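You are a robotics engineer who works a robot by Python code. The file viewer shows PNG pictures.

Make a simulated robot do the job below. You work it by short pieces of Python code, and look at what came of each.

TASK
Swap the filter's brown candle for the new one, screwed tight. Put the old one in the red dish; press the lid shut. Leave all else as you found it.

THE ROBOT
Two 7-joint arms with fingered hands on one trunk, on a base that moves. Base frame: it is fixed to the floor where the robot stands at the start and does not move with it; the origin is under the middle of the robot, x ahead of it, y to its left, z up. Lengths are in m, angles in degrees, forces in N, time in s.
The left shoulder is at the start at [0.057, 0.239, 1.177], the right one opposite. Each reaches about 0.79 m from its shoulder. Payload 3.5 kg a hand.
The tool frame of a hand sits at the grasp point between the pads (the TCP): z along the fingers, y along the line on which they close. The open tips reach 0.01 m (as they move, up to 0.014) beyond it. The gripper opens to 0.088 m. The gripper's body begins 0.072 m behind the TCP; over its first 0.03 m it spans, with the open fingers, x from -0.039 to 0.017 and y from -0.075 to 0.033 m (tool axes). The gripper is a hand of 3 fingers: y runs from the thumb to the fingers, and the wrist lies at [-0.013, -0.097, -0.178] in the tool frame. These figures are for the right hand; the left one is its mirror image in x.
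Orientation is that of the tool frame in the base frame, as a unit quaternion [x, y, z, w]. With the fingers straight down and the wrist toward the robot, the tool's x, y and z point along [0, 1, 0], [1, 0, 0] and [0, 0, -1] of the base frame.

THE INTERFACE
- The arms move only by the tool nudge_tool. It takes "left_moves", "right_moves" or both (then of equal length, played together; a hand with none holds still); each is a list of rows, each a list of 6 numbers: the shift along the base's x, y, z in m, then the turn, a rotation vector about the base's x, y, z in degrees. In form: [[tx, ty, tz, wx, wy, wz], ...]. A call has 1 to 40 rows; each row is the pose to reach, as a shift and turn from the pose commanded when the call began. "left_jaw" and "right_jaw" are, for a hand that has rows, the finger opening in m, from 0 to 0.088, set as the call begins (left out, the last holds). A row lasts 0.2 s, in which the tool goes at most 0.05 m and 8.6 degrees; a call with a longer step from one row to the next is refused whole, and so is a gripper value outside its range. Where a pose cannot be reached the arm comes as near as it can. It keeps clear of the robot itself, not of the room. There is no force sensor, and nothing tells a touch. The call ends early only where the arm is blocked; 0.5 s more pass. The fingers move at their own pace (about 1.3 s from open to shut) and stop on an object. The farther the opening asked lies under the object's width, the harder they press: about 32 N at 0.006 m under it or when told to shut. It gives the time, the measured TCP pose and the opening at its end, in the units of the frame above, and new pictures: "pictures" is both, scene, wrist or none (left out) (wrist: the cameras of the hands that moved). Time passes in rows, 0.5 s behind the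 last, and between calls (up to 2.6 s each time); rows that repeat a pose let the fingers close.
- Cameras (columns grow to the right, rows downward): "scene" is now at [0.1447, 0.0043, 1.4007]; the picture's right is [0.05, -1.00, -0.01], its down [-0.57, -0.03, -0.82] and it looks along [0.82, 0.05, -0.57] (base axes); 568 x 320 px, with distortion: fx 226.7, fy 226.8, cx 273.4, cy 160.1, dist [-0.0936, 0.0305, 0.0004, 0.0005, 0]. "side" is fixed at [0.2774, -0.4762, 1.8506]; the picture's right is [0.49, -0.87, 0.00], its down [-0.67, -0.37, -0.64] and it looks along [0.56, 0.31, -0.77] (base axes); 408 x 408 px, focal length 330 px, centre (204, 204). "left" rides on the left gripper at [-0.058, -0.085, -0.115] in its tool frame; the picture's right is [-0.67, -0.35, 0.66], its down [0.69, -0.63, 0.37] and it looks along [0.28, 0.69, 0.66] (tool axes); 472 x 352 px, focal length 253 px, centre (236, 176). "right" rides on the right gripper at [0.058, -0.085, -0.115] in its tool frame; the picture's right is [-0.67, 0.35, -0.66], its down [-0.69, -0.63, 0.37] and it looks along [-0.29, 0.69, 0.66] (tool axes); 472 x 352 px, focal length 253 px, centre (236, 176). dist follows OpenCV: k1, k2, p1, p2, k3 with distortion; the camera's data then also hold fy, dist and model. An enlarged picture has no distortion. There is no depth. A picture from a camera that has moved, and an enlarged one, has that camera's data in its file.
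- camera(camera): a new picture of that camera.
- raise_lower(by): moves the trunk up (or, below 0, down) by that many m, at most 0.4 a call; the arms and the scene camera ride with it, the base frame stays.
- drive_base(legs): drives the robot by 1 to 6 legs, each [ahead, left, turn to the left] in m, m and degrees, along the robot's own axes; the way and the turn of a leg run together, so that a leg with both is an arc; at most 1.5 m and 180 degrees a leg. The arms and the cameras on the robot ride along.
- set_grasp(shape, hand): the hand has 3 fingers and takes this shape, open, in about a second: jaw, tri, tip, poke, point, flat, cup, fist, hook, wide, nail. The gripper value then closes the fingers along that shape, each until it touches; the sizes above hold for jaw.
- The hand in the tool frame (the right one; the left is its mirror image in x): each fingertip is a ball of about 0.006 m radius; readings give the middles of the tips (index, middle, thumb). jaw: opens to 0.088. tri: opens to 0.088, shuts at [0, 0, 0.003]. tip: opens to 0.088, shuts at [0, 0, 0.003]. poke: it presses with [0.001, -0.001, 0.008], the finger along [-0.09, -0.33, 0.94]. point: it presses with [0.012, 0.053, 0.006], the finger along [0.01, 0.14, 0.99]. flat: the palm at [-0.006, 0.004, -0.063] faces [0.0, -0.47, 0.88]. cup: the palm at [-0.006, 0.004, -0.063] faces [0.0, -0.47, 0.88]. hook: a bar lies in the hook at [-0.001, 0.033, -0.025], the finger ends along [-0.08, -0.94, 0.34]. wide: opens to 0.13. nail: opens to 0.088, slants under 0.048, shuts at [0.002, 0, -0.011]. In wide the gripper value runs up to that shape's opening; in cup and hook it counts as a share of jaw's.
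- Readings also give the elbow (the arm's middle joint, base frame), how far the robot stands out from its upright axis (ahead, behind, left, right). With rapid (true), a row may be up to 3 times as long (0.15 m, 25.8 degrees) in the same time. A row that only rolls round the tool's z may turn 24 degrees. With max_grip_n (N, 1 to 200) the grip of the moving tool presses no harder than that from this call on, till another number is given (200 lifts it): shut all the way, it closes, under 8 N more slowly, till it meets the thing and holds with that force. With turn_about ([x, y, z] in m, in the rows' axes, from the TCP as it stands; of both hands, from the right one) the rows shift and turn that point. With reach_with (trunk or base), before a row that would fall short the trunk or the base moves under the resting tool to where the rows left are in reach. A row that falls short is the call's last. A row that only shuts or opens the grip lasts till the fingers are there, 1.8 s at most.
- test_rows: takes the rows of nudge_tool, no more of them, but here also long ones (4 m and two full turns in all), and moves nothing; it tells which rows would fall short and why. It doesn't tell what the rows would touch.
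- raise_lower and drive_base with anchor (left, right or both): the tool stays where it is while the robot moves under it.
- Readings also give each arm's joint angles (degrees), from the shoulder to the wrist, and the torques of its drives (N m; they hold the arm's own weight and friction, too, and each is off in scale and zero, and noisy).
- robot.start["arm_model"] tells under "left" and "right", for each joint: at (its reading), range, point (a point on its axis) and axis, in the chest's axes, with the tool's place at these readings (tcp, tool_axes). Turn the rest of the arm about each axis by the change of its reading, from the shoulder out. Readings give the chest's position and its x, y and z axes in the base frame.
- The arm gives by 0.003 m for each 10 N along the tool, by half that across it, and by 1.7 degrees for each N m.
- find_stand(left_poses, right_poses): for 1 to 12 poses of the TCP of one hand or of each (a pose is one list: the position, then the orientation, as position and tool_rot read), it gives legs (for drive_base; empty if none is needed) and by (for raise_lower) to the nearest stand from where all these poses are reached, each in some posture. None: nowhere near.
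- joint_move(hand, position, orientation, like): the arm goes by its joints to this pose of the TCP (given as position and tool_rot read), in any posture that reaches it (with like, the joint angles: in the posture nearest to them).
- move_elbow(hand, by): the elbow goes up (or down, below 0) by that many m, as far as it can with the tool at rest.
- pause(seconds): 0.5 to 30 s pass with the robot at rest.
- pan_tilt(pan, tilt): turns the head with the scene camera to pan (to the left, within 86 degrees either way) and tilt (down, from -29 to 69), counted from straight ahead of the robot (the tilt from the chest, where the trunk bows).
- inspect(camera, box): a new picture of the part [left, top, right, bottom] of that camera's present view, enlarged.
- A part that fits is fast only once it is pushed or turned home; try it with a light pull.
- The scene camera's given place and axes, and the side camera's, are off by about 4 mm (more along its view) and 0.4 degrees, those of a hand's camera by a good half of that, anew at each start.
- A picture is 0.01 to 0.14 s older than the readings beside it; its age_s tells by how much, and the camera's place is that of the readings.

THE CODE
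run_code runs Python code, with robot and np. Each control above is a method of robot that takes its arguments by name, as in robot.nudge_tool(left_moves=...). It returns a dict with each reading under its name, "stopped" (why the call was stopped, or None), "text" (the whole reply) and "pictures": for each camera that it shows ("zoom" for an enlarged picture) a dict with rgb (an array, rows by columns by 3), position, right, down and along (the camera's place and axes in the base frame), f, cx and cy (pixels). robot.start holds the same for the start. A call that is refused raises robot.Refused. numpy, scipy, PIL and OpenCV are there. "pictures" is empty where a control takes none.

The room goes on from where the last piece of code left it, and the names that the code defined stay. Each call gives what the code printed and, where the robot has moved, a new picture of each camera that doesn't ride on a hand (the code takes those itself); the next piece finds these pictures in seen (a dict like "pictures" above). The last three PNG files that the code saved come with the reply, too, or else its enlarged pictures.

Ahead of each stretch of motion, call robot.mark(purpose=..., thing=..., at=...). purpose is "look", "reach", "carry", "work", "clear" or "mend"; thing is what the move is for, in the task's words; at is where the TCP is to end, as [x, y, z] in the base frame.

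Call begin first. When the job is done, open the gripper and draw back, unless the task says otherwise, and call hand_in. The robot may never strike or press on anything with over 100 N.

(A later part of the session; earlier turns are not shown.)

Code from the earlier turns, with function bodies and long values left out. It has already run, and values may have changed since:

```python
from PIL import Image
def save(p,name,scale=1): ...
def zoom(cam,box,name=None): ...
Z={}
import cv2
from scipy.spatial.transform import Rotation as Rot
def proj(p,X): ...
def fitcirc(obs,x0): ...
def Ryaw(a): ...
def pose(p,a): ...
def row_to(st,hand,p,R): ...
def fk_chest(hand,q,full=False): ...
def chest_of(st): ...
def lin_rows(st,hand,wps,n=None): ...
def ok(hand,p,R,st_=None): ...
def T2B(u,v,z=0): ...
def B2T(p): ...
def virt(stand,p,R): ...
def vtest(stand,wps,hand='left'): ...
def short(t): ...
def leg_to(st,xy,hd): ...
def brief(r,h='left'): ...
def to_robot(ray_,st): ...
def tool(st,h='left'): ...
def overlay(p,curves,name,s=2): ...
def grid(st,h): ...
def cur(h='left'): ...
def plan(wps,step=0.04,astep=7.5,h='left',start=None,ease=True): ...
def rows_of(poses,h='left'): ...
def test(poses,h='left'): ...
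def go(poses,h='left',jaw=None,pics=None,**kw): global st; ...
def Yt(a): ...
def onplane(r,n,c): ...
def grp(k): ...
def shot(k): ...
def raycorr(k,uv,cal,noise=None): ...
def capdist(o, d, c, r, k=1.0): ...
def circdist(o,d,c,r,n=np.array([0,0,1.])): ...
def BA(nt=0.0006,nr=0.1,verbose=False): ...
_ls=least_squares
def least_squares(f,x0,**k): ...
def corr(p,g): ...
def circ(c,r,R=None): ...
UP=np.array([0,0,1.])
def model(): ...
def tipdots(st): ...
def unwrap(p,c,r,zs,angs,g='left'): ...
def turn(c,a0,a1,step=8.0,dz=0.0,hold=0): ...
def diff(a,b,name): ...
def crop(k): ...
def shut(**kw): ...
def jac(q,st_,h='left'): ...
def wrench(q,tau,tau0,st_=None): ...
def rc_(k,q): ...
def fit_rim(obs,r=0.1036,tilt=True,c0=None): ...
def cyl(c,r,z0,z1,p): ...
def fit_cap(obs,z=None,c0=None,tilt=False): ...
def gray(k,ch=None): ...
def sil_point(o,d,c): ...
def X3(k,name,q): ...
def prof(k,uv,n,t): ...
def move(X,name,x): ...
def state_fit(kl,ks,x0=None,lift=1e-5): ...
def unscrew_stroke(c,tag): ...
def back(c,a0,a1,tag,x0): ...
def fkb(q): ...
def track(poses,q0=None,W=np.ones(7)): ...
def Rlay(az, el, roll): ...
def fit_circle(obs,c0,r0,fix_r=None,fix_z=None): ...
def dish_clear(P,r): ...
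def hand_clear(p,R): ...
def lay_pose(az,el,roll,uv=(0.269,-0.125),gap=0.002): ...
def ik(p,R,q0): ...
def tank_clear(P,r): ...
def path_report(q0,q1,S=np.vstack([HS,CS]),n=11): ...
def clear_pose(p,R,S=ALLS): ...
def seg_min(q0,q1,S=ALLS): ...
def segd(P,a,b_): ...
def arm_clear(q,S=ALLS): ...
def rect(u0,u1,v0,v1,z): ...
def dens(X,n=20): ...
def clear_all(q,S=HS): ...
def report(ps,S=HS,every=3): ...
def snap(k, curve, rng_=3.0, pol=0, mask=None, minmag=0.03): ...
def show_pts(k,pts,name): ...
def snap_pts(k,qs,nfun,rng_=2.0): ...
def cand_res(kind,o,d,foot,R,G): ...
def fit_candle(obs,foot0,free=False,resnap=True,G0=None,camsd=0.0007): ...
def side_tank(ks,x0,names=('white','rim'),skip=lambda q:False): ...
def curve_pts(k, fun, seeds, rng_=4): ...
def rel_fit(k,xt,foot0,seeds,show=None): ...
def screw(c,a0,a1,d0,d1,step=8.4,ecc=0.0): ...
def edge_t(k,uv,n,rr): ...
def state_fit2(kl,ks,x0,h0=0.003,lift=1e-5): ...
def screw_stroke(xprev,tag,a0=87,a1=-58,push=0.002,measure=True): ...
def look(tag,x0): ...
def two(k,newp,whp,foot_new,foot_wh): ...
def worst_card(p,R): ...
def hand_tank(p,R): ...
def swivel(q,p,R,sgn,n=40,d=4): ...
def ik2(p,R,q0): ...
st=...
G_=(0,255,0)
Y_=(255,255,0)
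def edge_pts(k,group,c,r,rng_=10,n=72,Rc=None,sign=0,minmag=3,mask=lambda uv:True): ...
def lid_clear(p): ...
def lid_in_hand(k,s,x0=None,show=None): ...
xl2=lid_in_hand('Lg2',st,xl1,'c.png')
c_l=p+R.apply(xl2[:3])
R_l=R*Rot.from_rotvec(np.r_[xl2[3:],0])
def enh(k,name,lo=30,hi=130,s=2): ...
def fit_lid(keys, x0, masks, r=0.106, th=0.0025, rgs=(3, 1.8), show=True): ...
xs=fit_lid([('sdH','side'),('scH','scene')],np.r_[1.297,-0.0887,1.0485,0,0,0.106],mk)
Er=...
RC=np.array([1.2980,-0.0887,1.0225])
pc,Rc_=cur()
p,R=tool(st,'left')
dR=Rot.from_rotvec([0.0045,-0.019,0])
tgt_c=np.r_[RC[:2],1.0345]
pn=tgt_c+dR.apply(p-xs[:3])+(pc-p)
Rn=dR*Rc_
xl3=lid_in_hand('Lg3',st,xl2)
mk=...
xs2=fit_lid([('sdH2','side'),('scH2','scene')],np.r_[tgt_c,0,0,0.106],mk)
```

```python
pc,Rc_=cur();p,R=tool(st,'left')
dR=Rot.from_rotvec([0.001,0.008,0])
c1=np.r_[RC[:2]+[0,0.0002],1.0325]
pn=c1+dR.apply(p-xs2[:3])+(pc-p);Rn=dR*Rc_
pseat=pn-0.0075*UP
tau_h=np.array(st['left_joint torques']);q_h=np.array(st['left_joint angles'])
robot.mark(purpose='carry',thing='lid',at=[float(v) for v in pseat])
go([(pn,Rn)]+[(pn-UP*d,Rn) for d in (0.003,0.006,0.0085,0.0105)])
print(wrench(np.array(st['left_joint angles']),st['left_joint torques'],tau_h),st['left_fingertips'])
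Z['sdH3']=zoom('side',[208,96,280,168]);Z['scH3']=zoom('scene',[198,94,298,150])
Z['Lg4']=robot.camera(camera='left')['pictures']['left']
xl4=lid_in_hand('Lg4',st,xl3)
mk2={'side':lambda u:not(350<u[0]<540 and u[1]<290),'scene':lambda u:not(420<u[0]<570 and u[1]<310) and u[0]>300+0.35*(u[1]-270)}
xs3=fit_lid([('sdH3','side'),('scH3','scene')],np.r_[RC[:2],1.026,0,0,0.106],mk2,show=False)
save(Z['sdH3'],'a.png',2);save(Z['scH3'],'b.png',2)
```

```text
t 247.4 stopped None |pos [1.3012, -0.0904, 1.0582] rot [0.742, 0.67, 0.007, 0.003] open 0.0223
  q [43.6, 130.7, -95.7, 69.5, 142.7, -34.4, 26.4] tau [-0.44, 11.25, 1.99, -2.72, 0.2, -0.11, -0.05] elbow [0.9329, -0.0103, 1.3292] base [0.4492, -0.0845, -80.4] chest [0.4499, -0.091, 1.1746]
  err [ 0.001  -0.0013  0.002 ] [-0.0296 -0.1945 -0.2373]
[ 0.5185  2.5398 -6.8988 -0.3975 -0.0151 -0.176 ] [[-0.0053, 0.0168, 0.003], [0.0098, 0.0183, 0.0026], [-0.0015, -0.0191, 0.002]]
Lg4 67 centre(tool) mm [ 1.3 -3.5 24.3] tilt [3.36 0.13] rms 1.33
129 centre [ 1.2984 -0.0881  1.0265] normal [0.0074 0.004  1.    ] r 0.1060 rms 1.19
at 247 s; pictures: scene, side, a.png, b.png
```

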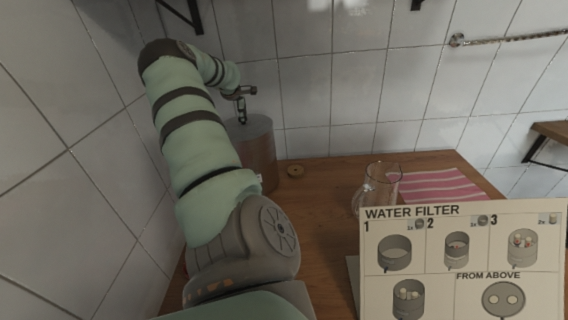

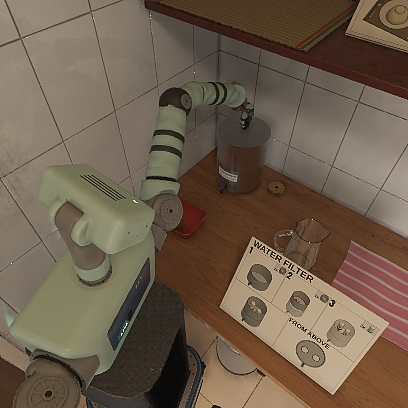

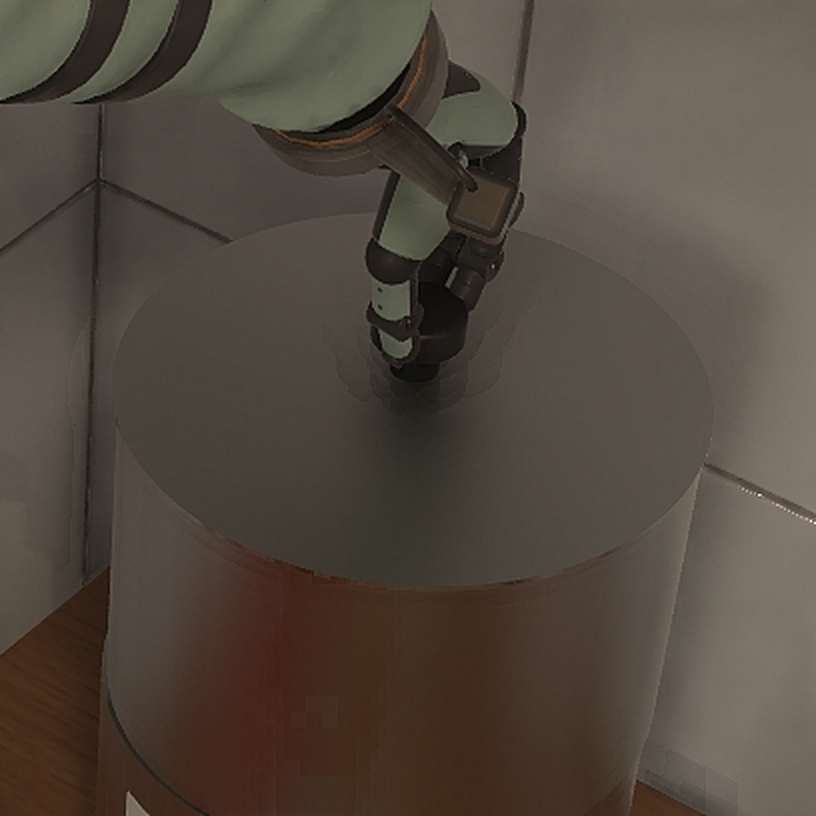

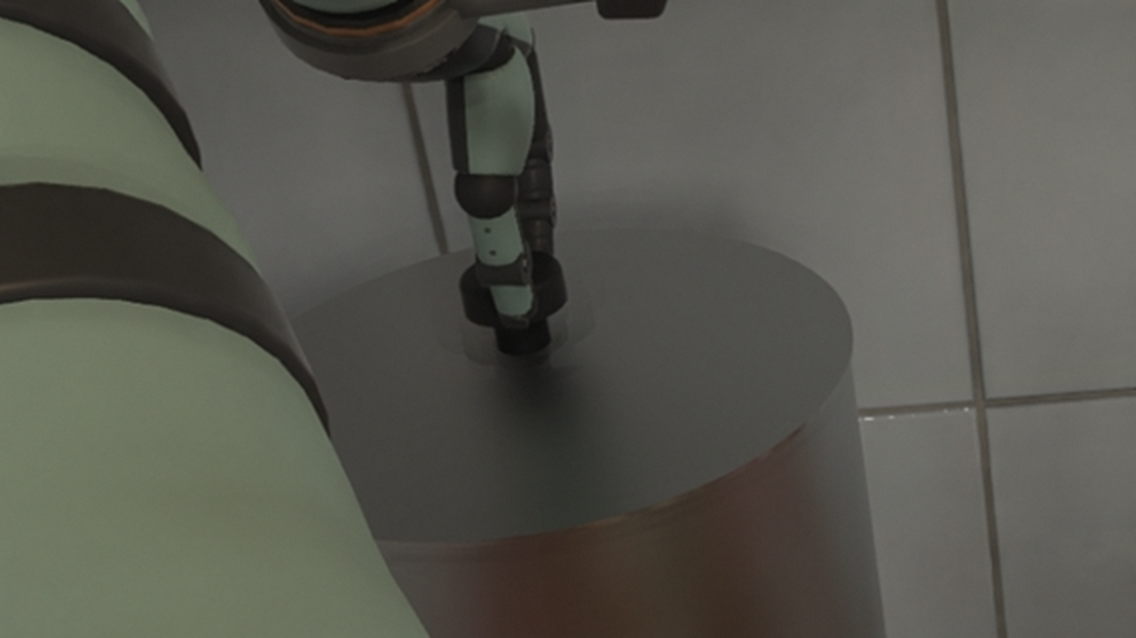

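```python
Z['sdE3']=zoom('side',[232,136,262,166])
pc,Rn=cur()
robot.mark(purpose='work',thing='lid',at=[float(v) for v in pc-0.009*UP])
go([(pc-UP*d,Rn) for d in (0.0015,0.0035,0.0055,0.0075,0.009)],max_grip_n=200)
print(wrench(np.array(st['left_joint angles']),st['left_joint torques'],tau_h),st['left_fingertips'])
Z['sdH4']=zoom('side',[208,96,280,168]);Z['scH4']=zoom('scene',[198,94,298,150]);Z['sdE4']=zoom('side',[232,136,262,166])
xs4=fit_lid([('sdH4','side'),('scH4','scene')],xs3,mk2,show=False)
save(Z['sdH4'],'a.png',2)
im=np.hstack([np.asarray(Z[k]['rgb']) for k in ('sdE3','sdE4')]).astype(float);im=np.clip((im-30)/90,0,1)*255
Image.fromarray(cv2.resize(im.astype('uint8'),None,fx=1.5,fy=1.5,interpolation=cv2.INTER_CUBIC)).save('b.png')
```

```text
t 248.8 stopped None |pos [1.2986, -0.092, 1.0569] rot [0.743, 0.669, 0.011, 0.006] open 0.0196
  q [43.8, 130.5, -96.5, 69.9, 142.5, -32.9, 26.1] tau [-1.08, 7.08, -1.36, -0.33, -0.03, -0.74, -0.08] elbow [0.9356, -0.0121, 1.3261] base [0.4492, -0.0846, -80.4] chest [0.4461, -0.0938, 1.1735]
  err [-0.0016 -0.0029  0.0097] [ 0.0245 -0.7645 -0.4004]
[  3.265    5.322  -18.5633  -0.6266  -0.2383  -0.183 ] [[-0.0113, 0.01, 0.0024], [0.0098, 0.0208, 0.0033], [0.0004, -0.0158, 0.0007]]
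123 centre [ 1.2991 -0.0864  1.0254] normal [0.0076 0.0035 1.    ] r 0.1058 rms 0.74
at 249 s; pictures: scene, side, a.png, b.png
```

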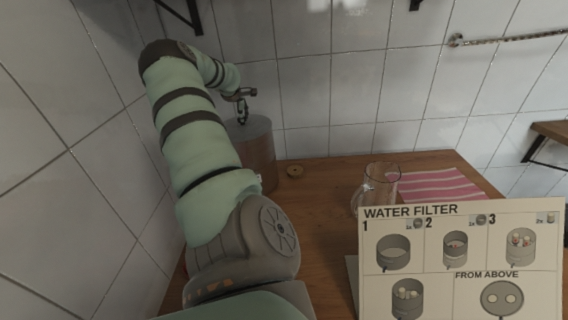

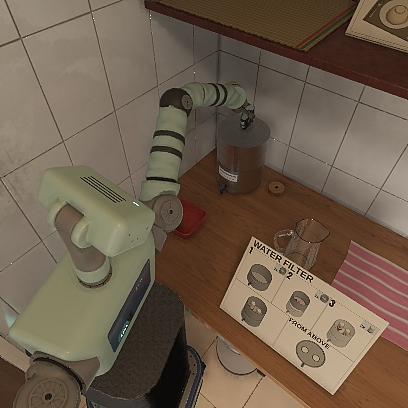

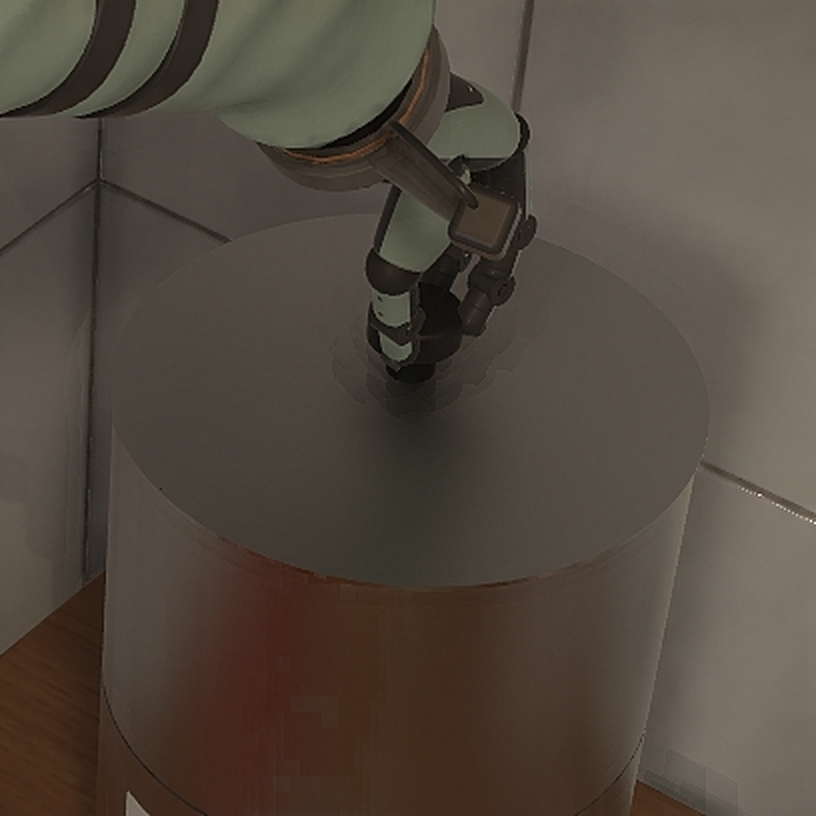

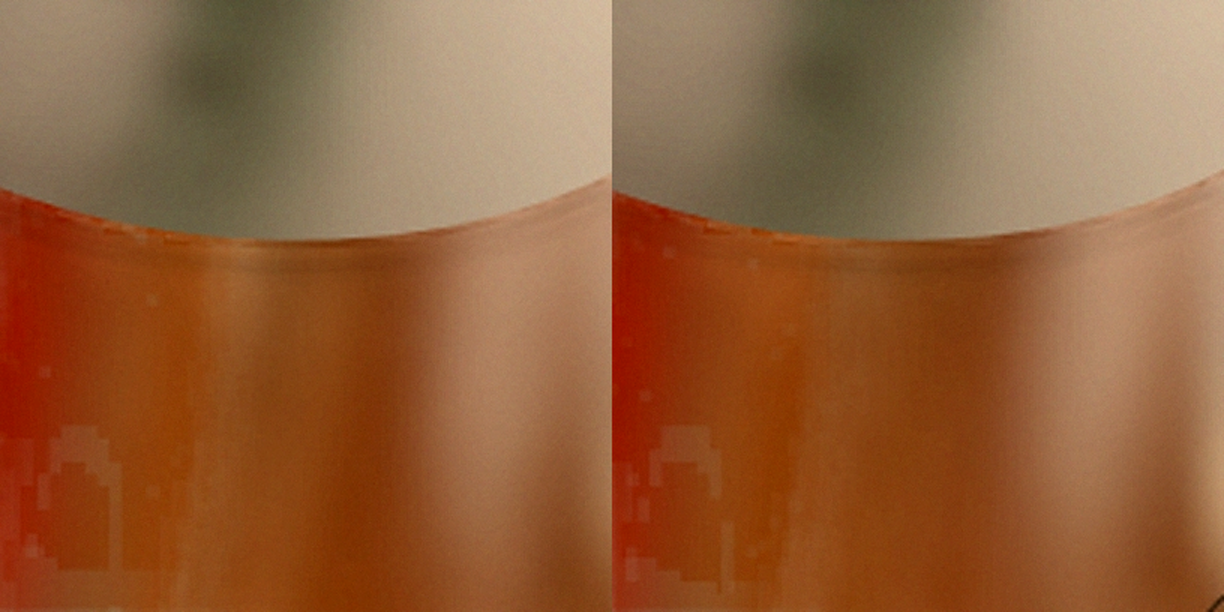

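```python
pc2,Rn=cur()
robot.mark(purpose='work',thing='lid',at=[float(v) for v in pc2-0.007*UP])
go([(pc2+np.array([0.0015,0.001,-0.007])*t,Rn) for t in (0.1,0.35,0.6,0.85,1)],max_grip_n=20)
print(wrench(np.array(st['left_joint angles']),st['left_joint torques'],tau_h),st['left_fingertips'])
Z['sdH5']=zoom('side',[208,96,280,168]);Z['scH5']=zoom('scene',[198,94,298,150]);Z['sdE5']=zoom('side',[232,136,262,166])
xs5=fit_lid([('sdH5','side'),('scH5','scene')],xs4,mk2,show=False)
save(Z['sdH5'],'a.png',2);save(Z['scH5'],'b.png',2);diff('sdH4','sdH5','c.png')
```

```text
t 250.3 stopped None |pos [1.3022, -0.0922, 1.0477] rot [0.74, 0.672, 0.006, 0.006] open 0.0057
  q [44.4, 129.4, -97.6, 69.2, 143.3, -32.5, 25.8] tau [-3.48, 11.29, -5.98, -1.54, -1.29, -1.26, -0.22] elbow [0.9407, -0.0142, 1.3241] base [0.4491, -0.0845, -80.4] chest [0.4482, -0.0927, 1.1741]
  err [ 0.0005 -0.0041  0.0075] [-0.3631 -0.3415  0.0843]
[  2.2753  15.093  -20.2163  -0.6338  -1.1514   0.1024] [[-0.0029, 0.0074, 0.0026], [0.0077, 0.0083, 0.0029], [-0.0062, 0.0027, -0.0023]]
54 centre [ 1.2953 -0.0818  1.0272] normal [-0.0036  0.0061  1.    ] r 0.1057 rms 1.71
at 250 s; pictures: scene, side, a.png, b.png, c.png
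```

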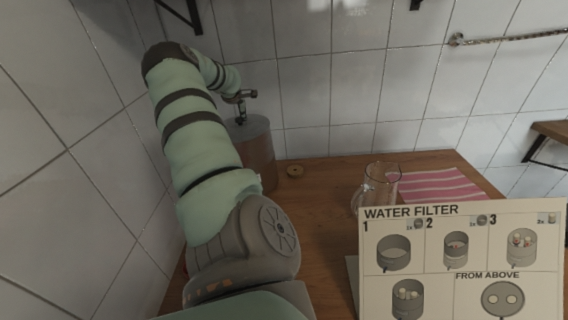

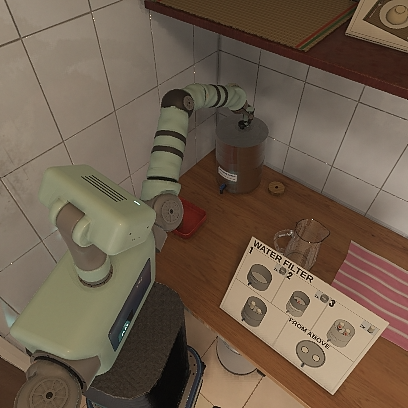

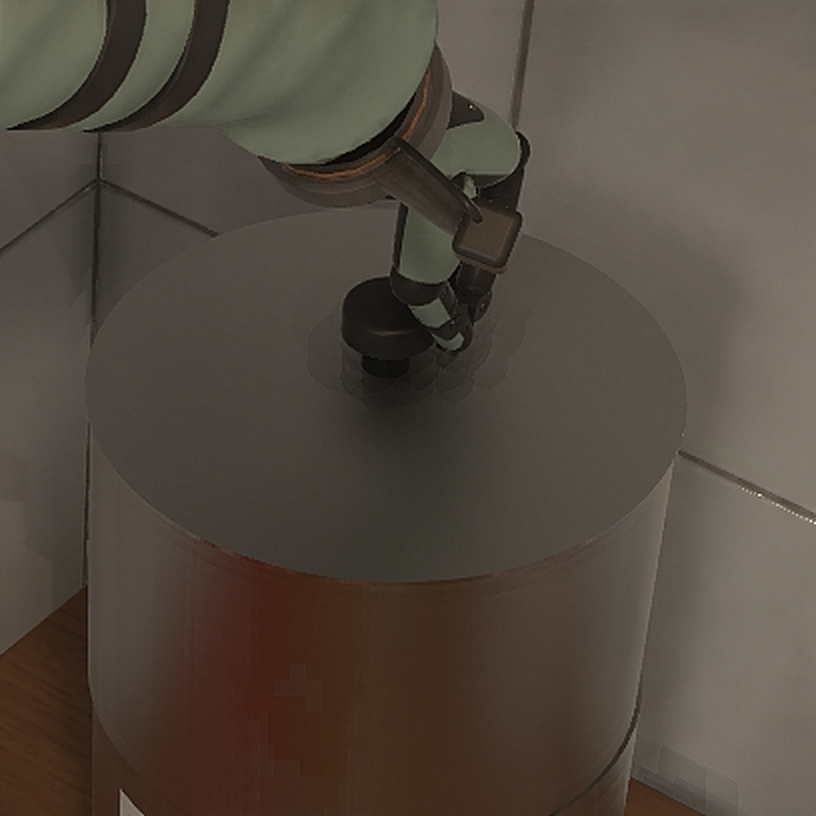

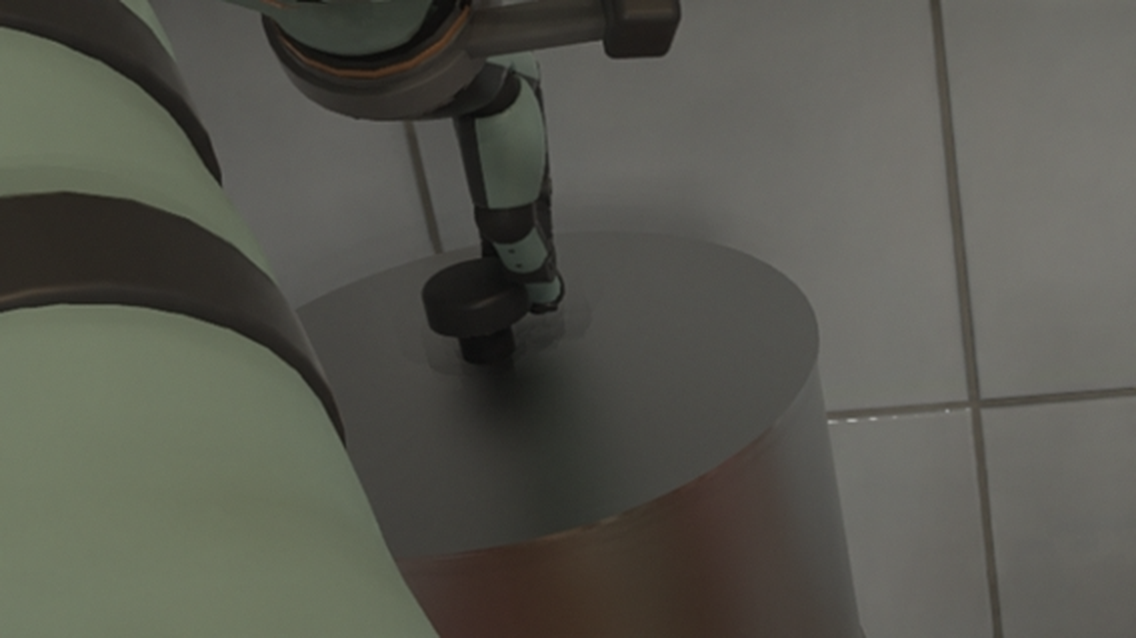

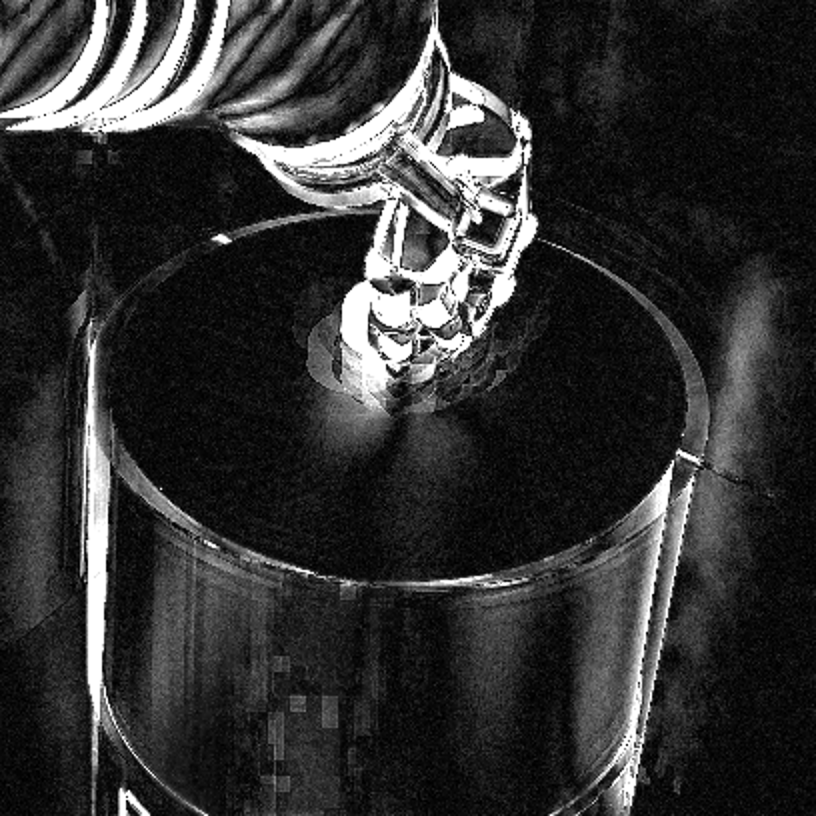

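```python
pc3,Rn=cur()
d1=np.array([0.003,-0.008,0.005]);d2=np.array([0.005,-0.014,0.014])
robot.mark(purpose='mend',thing='lid',at=[float(v) for v in pc3+d2])
go([(pc3+d1*t,Rn) for t in (0.15,0.4,0.7,1)]+[(pc3+d1+(d2-d1)*t,Rn) for t in (0.33,0.66,1)])
print(wrench(np.array(st['left_joint angles']),st['left_joint torques'],tau_h),st['left_fingertips'])
Z['sdH6']=zoom('side',[208,96,280,168]);Z['scH6']=zoom('scene',[198,94,298,150])
xs6=fit_lid([('sdH6','side'),('scH6','scene')],np.r_[1.298,-0.086,1.0255,0,0,0.106],mk2,rgs=(6,3,1.8),show=False)
Z['sdL6']=zoom('side',[195,95,305,205],'a.png');save(Z['scH6'],'b.png',2);diff('sdH3','sdH6','c.png')
```

```text
t 252.2 stopped None |pos [1.3081, -0.1017, 1.054] rot [0.741, 0.671, 0.005, 0.004] open 0.0001
  q [42.9, 128.4, -94.1, 67.3, 142.0, -35.3, 28.3] tau [0.26, 13.96, 3.9, -3.51, 0.07, 0.49, 0.05] elbow [0.9408, -0.0184, 1.326] base [0.4491, -0.0844, -80.4] chest [0.449, -0.091, 1.174]
  err [ 0.0014  0.0004 -0.0002] [-0.2694 -0.1021 -0.0764]
[-1.8095 -0.1208 -1.2255  0.0985 -0.5891  0.2232] [[-0.005, -0.0033, 0.0009], [0.0082, -0.0003, 0.001], [-0.0009, 0.0097, -0.0053]]
67 centre [ 1.2931 -0.0856  1.0326] normal [-0.035   0.0445  0.9984] r 0.1062 rms 1.17
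at 252 s; pictures: scene, side, a.png, b.png, c.png
```

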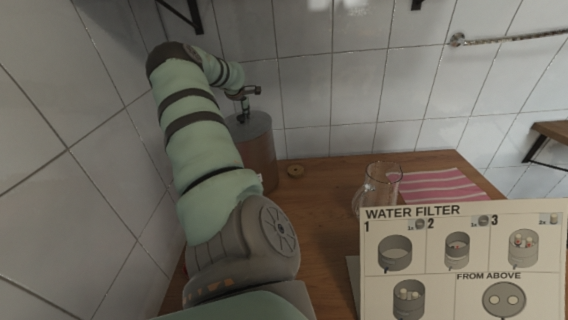

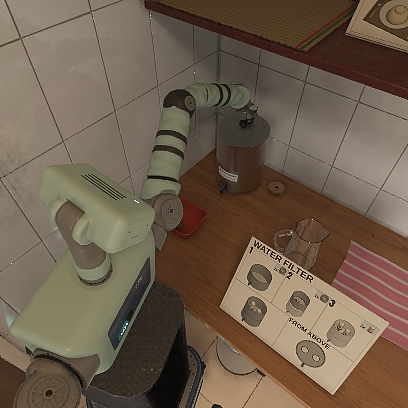

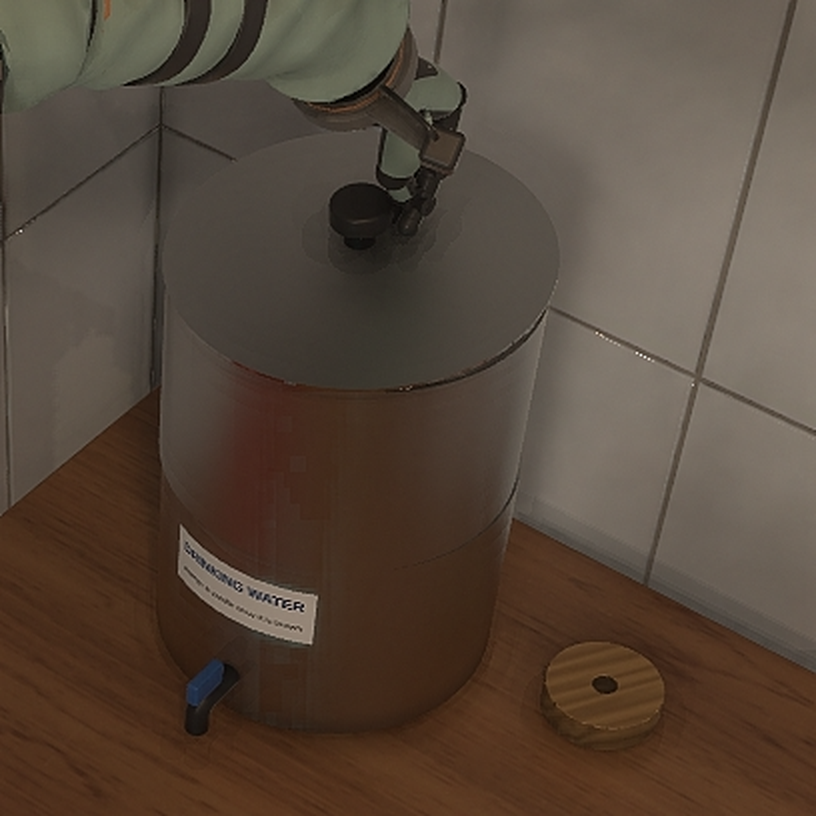

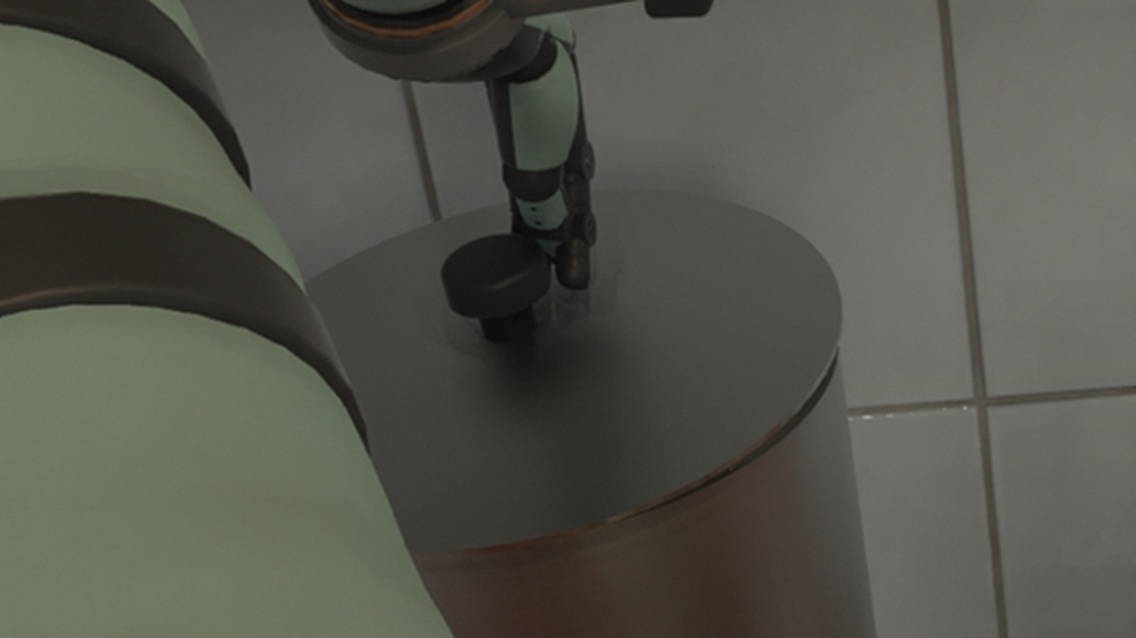

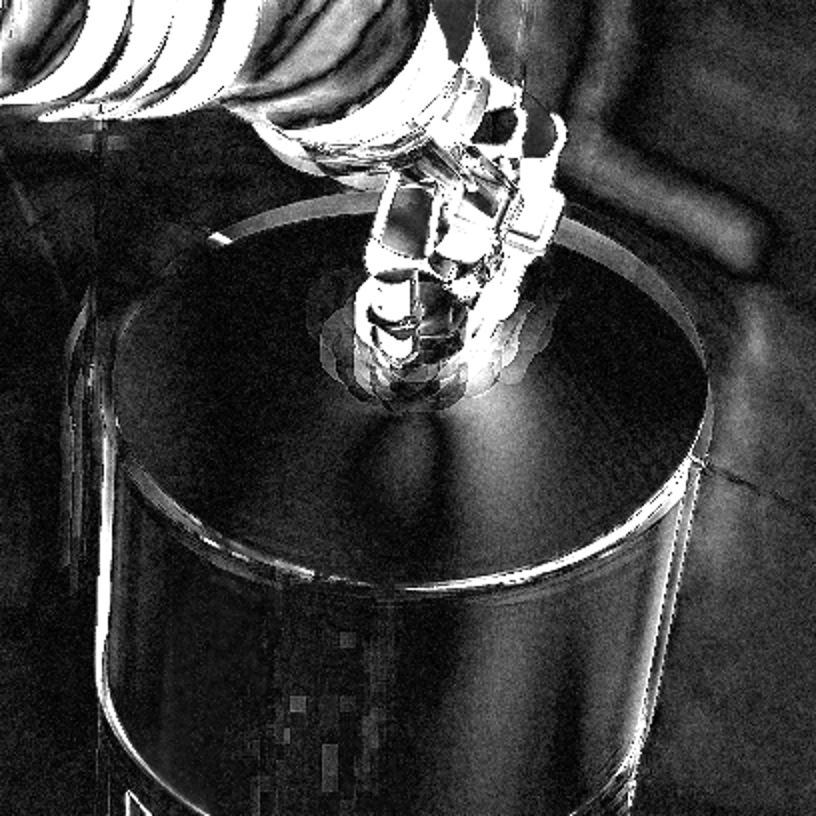

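```python
Z['L7']=zoom('left',[170,150,340,277],'a.png')
Z['sd7']=zoom('side',[232,113,262,143]);enh('sd7','b.png',10,110)
Z['sc7']=zoom('scene',[228,103,262,127]);enh('sc7','c.png',10,110)
p,R=tool(st,'left');print([p+R.apply(t) for t in st['left_fingertips']])
```

```text
[array([ 1.3043, -0.1063,  1.053 ]), array([ 1.3086, -0.0935,  1.053 ]), array([ 1.3176, -0.1036,  1.0594])]
at 252 s; pictures: a.png, b.png, c.png
```

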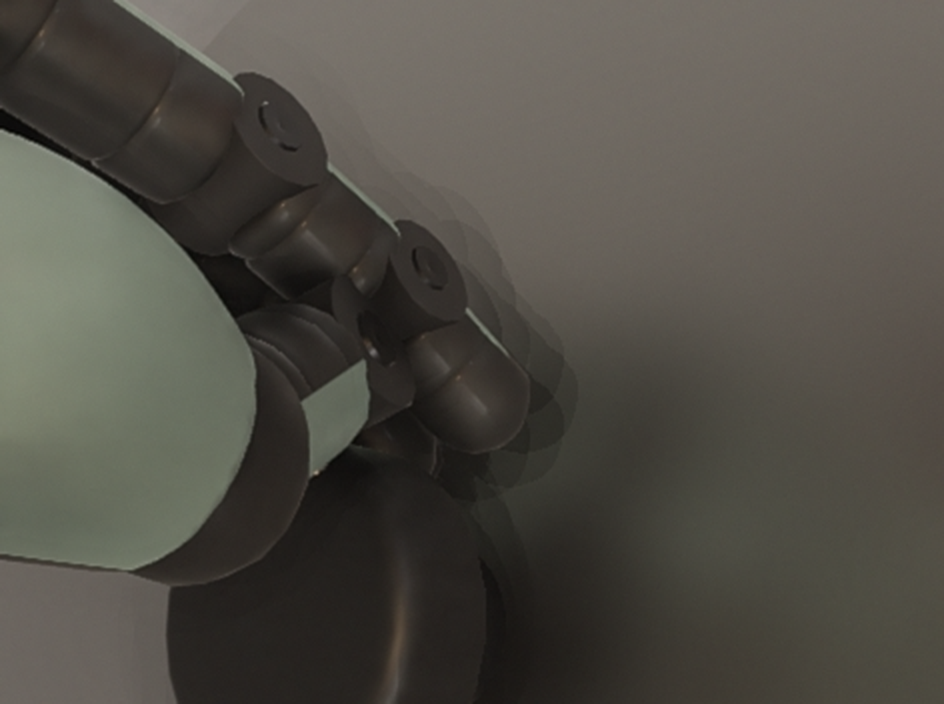

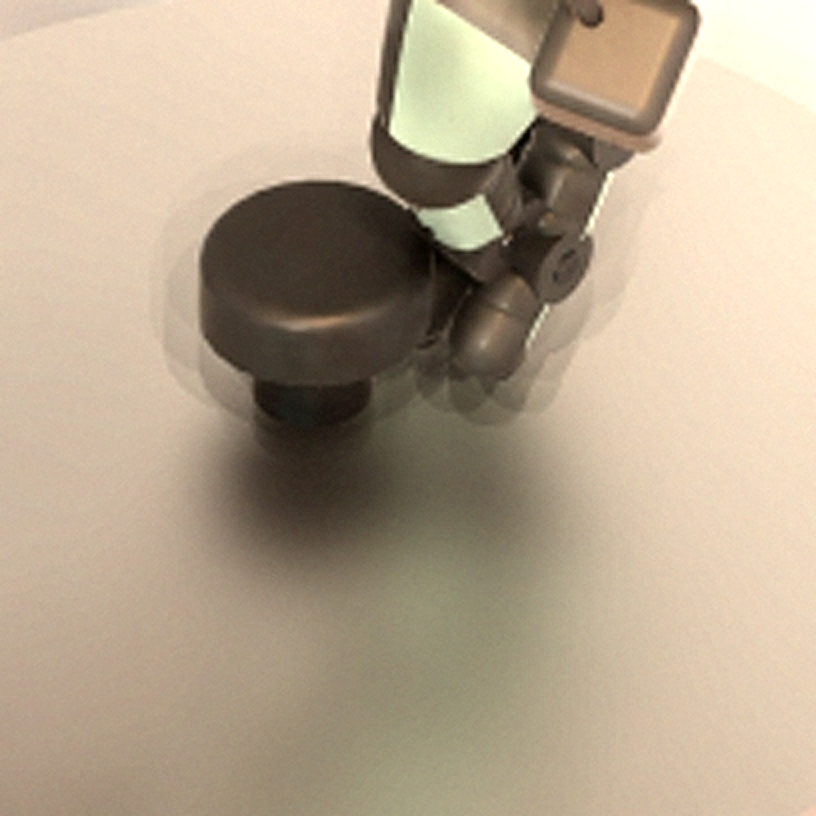

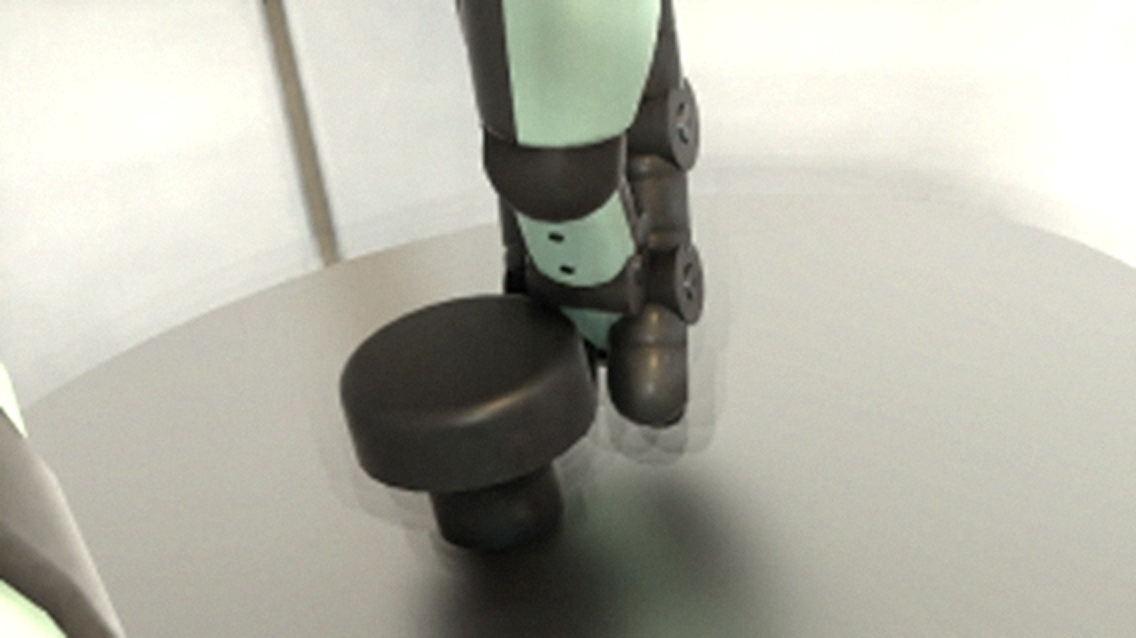

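```python
pc4,Rn=cur()
D=[(0.001,-0.0005,-0.002),(0.003,-0.002,-0.0045),(0.006,-0.006,-0.0055),(0.010,-0.011,-0.004),(0.011,-0.014,0.004),(0.009,-0.013,0.016),(0.005,-0.009,0.026),(0.002,-0.005,0.030)]
robot.mark(purpose='mend',thing='lid',at=[float(v) for v in pc4+D[-1]])
go([(pc4+np.array(d),Rn) for d in D])
tau_f=np.array(st['left_joint torques'])
print(st['left_fingertips'])
Z['sdH7']=zoom('side',[208,96,280,168]);Z['scH7']=zoom('scene',[198,94,298,150])
mk3={'side':lambda u:not(250<u[0]<580 and u[1]<290),'scene':lambda u:not(420<u[0]<620 and u[1]<310) and u[0]>320+0.35*(u[1]-270)}
xs7=fit_lid([('sdH7','side'),('scH7','scene')],np.r_[1.298,-0.086,1.0255,0,0,0.106],mk3,rgs=(6,3,1.8),show=False)
save(Z['sdH7'],'a.png',2);save(Z['scH7'],'b.png',2);diff('sdH4','sdH7','c.png')
```

```text
t 254.2 stopped None |pos [1.3089, -0.1059, 1.0849] rot [0.742, 0.671, 0.006, 0.004] open 0.0001
  q [42.8, 130.0, -89.8, 65.5, 141.6, -41.3, 30.2] tau [0.54, 12.74, 3.94, -3.78, 0.18, 0.25, -0.03] elbow [0.9364, -0.0167, 1.3292] base [0.4491, -0.0845, -80.4] chest [0.4481, -0.0905, 1.174]
  err [0.0002 0.0012 0.0007] [-0.1921 -0.1862 -0.1531]
[[-0.0048, -0.0037, 0.0003], [0.0087, -0.001, 0.0013], [0.0005, 0.0116, -0.0059]]
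110 centre [ 1.2948 -0.0837  1.0264] normal [0.0082 0.0053 1.    ] r 0.1060 rms 1.11
at 254 s; pictures: scene, side, a.png, b.png, c.png
```

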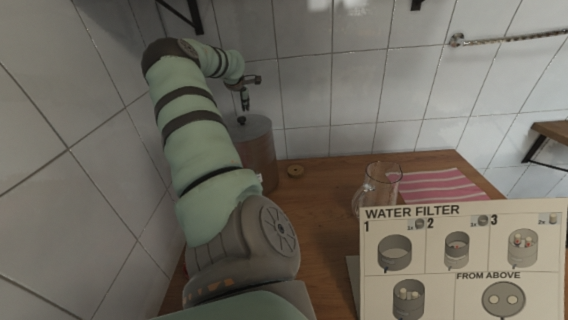

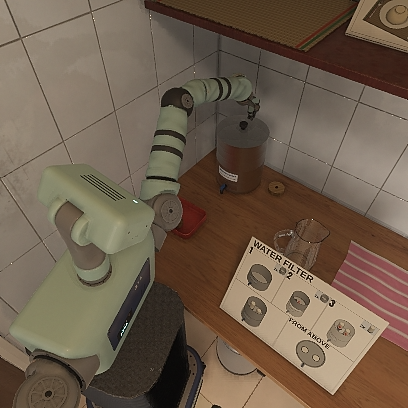

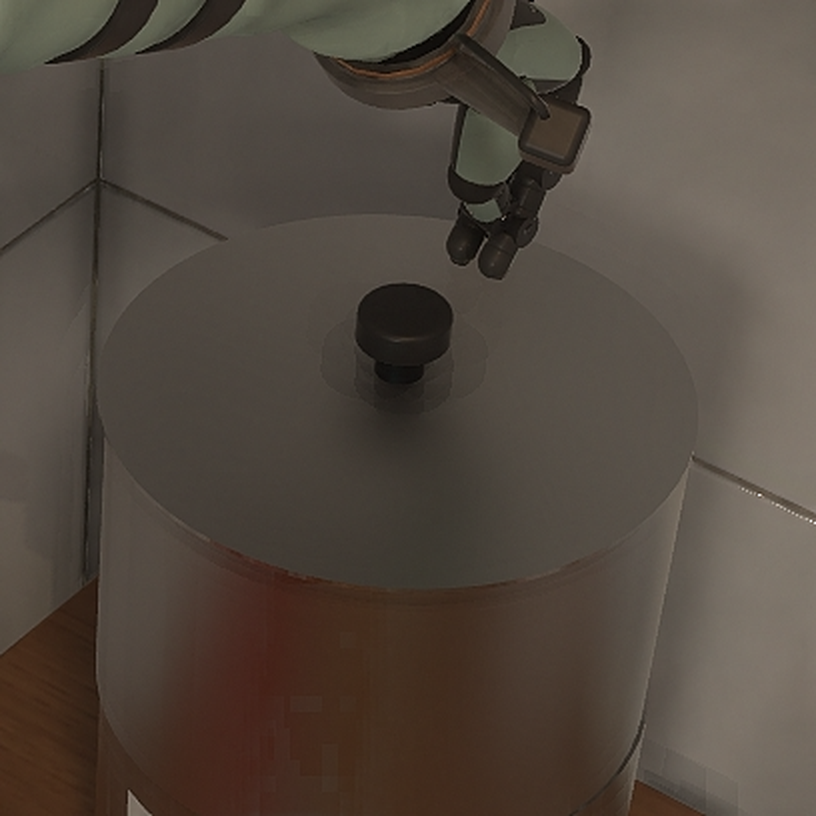

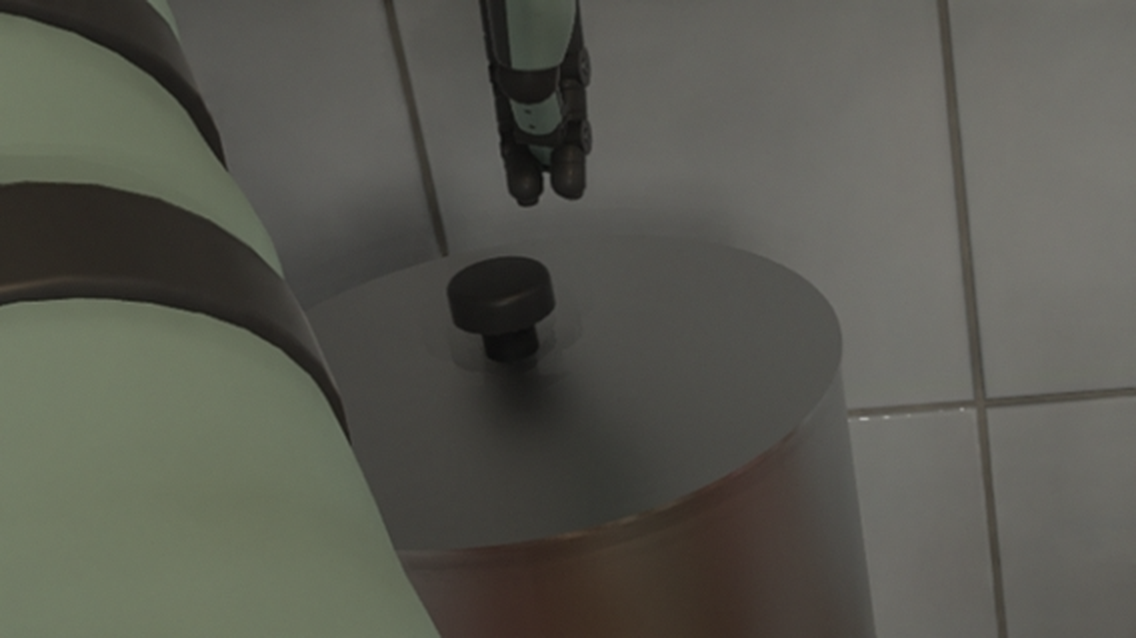

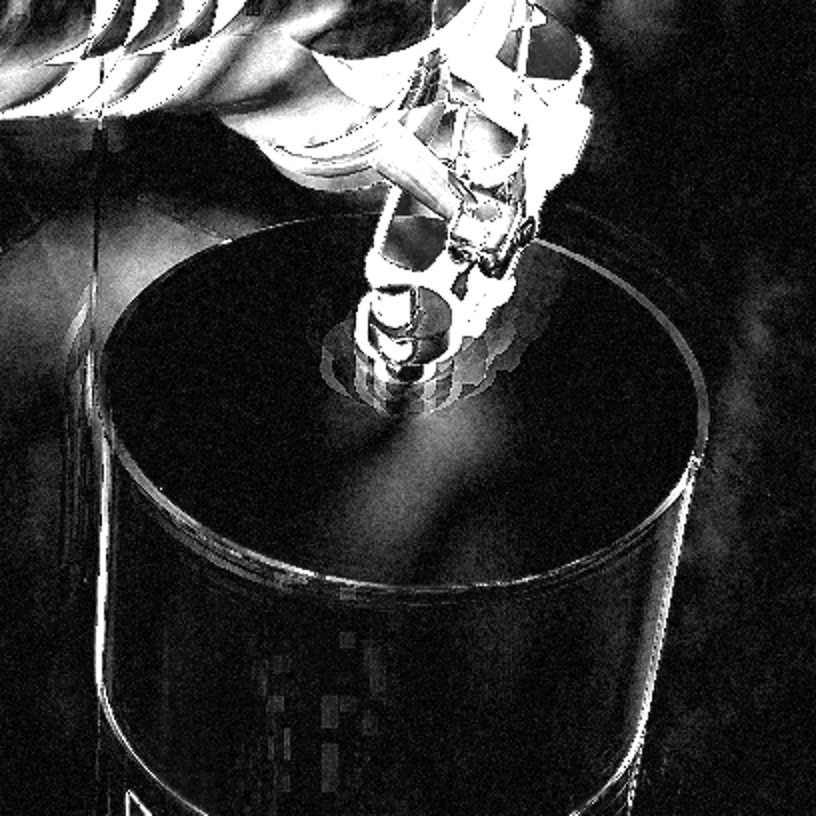

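```python
from scipy.ndimage import map_coordinates as mc
def wall_pts(k,g,c,r,zs,side,rg=5):
    cam=corr(Z[k],g);im=cv2.GaussianBlur(np.asarray(Z[k]['rgb']).astype(np.float32),(0,0),0.7);out=[]
    v=c[:2]-cam['position'][:2];d=np.linalg.norm(v);v/=d;nl=np.array([-v[1],v[0]])*side
    e=nl*np.sqrt(1-(r/d)**2)-v*r/d
    for z in zs:
        offs=np.arange(-rg,rg+.01,.1)*1e-3
        X=np.array([np.r_[c[:2]+e*(r+o),z] for o in offs]);S=proj(cam,X)
        pr=np.stack([mc(im[...,ch],[S[:,1],S[:,0]],order=1) for ch in range(3)],1);m=np.linalg.norm(np.gradient(pr,axis=0),axis=1)
        out.append(offs[np.argmax(m)])
    return np.round(np.array(out)*1e3,1),e
zs=np.linspace(0.975,1.005,7)
for k,c in (('sdH',RC),('sdH3',RC),('sdH4',RC),('sdH7',RC)):
    for s_ in (1,-1):
        o,e=wall_pts(k,'side',c,0.1040,zs,s_,rg=7);print(k,s_,o,np.median(o),e)
for k in ('scH','scH3','scH4','scH7'):
    o,e=wall_pts(k,'scene',RC,0.1040,zs,-1,rg=7);print(k,o,np.median(o),e)
print(xs3,xs4,xs7)
Z['e1']=zoom('side',[212,122,230,140]);Z['e2']=zoom('side',[258,124,276,142]);Z['e3']=zoom('side',[236,139,254,157])
im=np.hstack([np.asarray(Z[k]['rgb']) for k in ('e1','e3','e2')]).astype(float);im=np.clip((im-30)/100,0,1)*255
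Image.fromarray(im.astype('uint8')).save('b.png')
Z['L8']=robot.camera(camera='left')['pictures']['left']
overlay(corr(Z['L8'],'left'),[(circ(xs7[:3],0.106),G_),(circ(xs7[:3]+0.0355*UP,0.0165),Y_)],'c.png')
```

```text
sdH 1 [-0.1  0.1  0.3 -0.3 -6.6 -3.8 -2.6] -0.3 [-0.4422  0.8969]
sdH -1 [ 0.6  0.6  0.6  0.5 -5.9 -3.5 -2.1] 0.5 [ 0.2643 -0.9645]
sdH3 1 [-0.1  0.1  0.3  0.2  0.3  0.1 -0.7] 0.1 [-0.4422  0.8969]
sdH3 -1 [0.6 0.6 0.6 0.5 0.4 0.8 0.7] 0.6 [ 0.2643 -0.9645]
sdH4 1 [1.4 2.  2.2 2.3 1.4 2.  1.7] 2.0 [-0.4422  0.8969]
sdH4 -1 [-1.1 -1.1 -1.2 -1.2 -1.4 -1.1 -2.8] -1.2 [ 0.2643 -0.9645]
sdH7 1 [4.8 4.5 4.4 4.1 4.7 4.4 4.6] 4.5 [-0.4422  0.8969]
sdH7 -1 [-3.7 -3.4 -3.8 -3.6 -3.4 -3.5 -5.7] -3.6 [ 0.2643 -0.9645]
scH [ 0.4  0.3  0.5  0.4  0.6  0.2 -5.2] 0.4 [-0.0633 -0.998 ]
scH3 [ 0.2  0.1 -0.   0.2  0.1 -0.1  0.2] 0.1 [-0.0631 -0.998 ]
scH4 [-2.1 -2.2 -2.3 -2.3 -2.2 -1.9 -1.9] -2.2 [-0.0596 -0.9982]
scH7 [-3.7 -3.4 -3.5 -3.6 -3.1 -3.5 -3.3] -3.5 [-0.0634 -0.998 ]
[ 1.2984 -0.0881  1.0265 -0.004   0.0074  0.106 ] [ 1.2991 -0.0864  1.0254 -0.0035  0.0076  0.1058] [ 1.2948 -0.0837  1.0264 -0.0053  0.0082  0.106 ]
at 254 s; pictures: b.png, c.png
```

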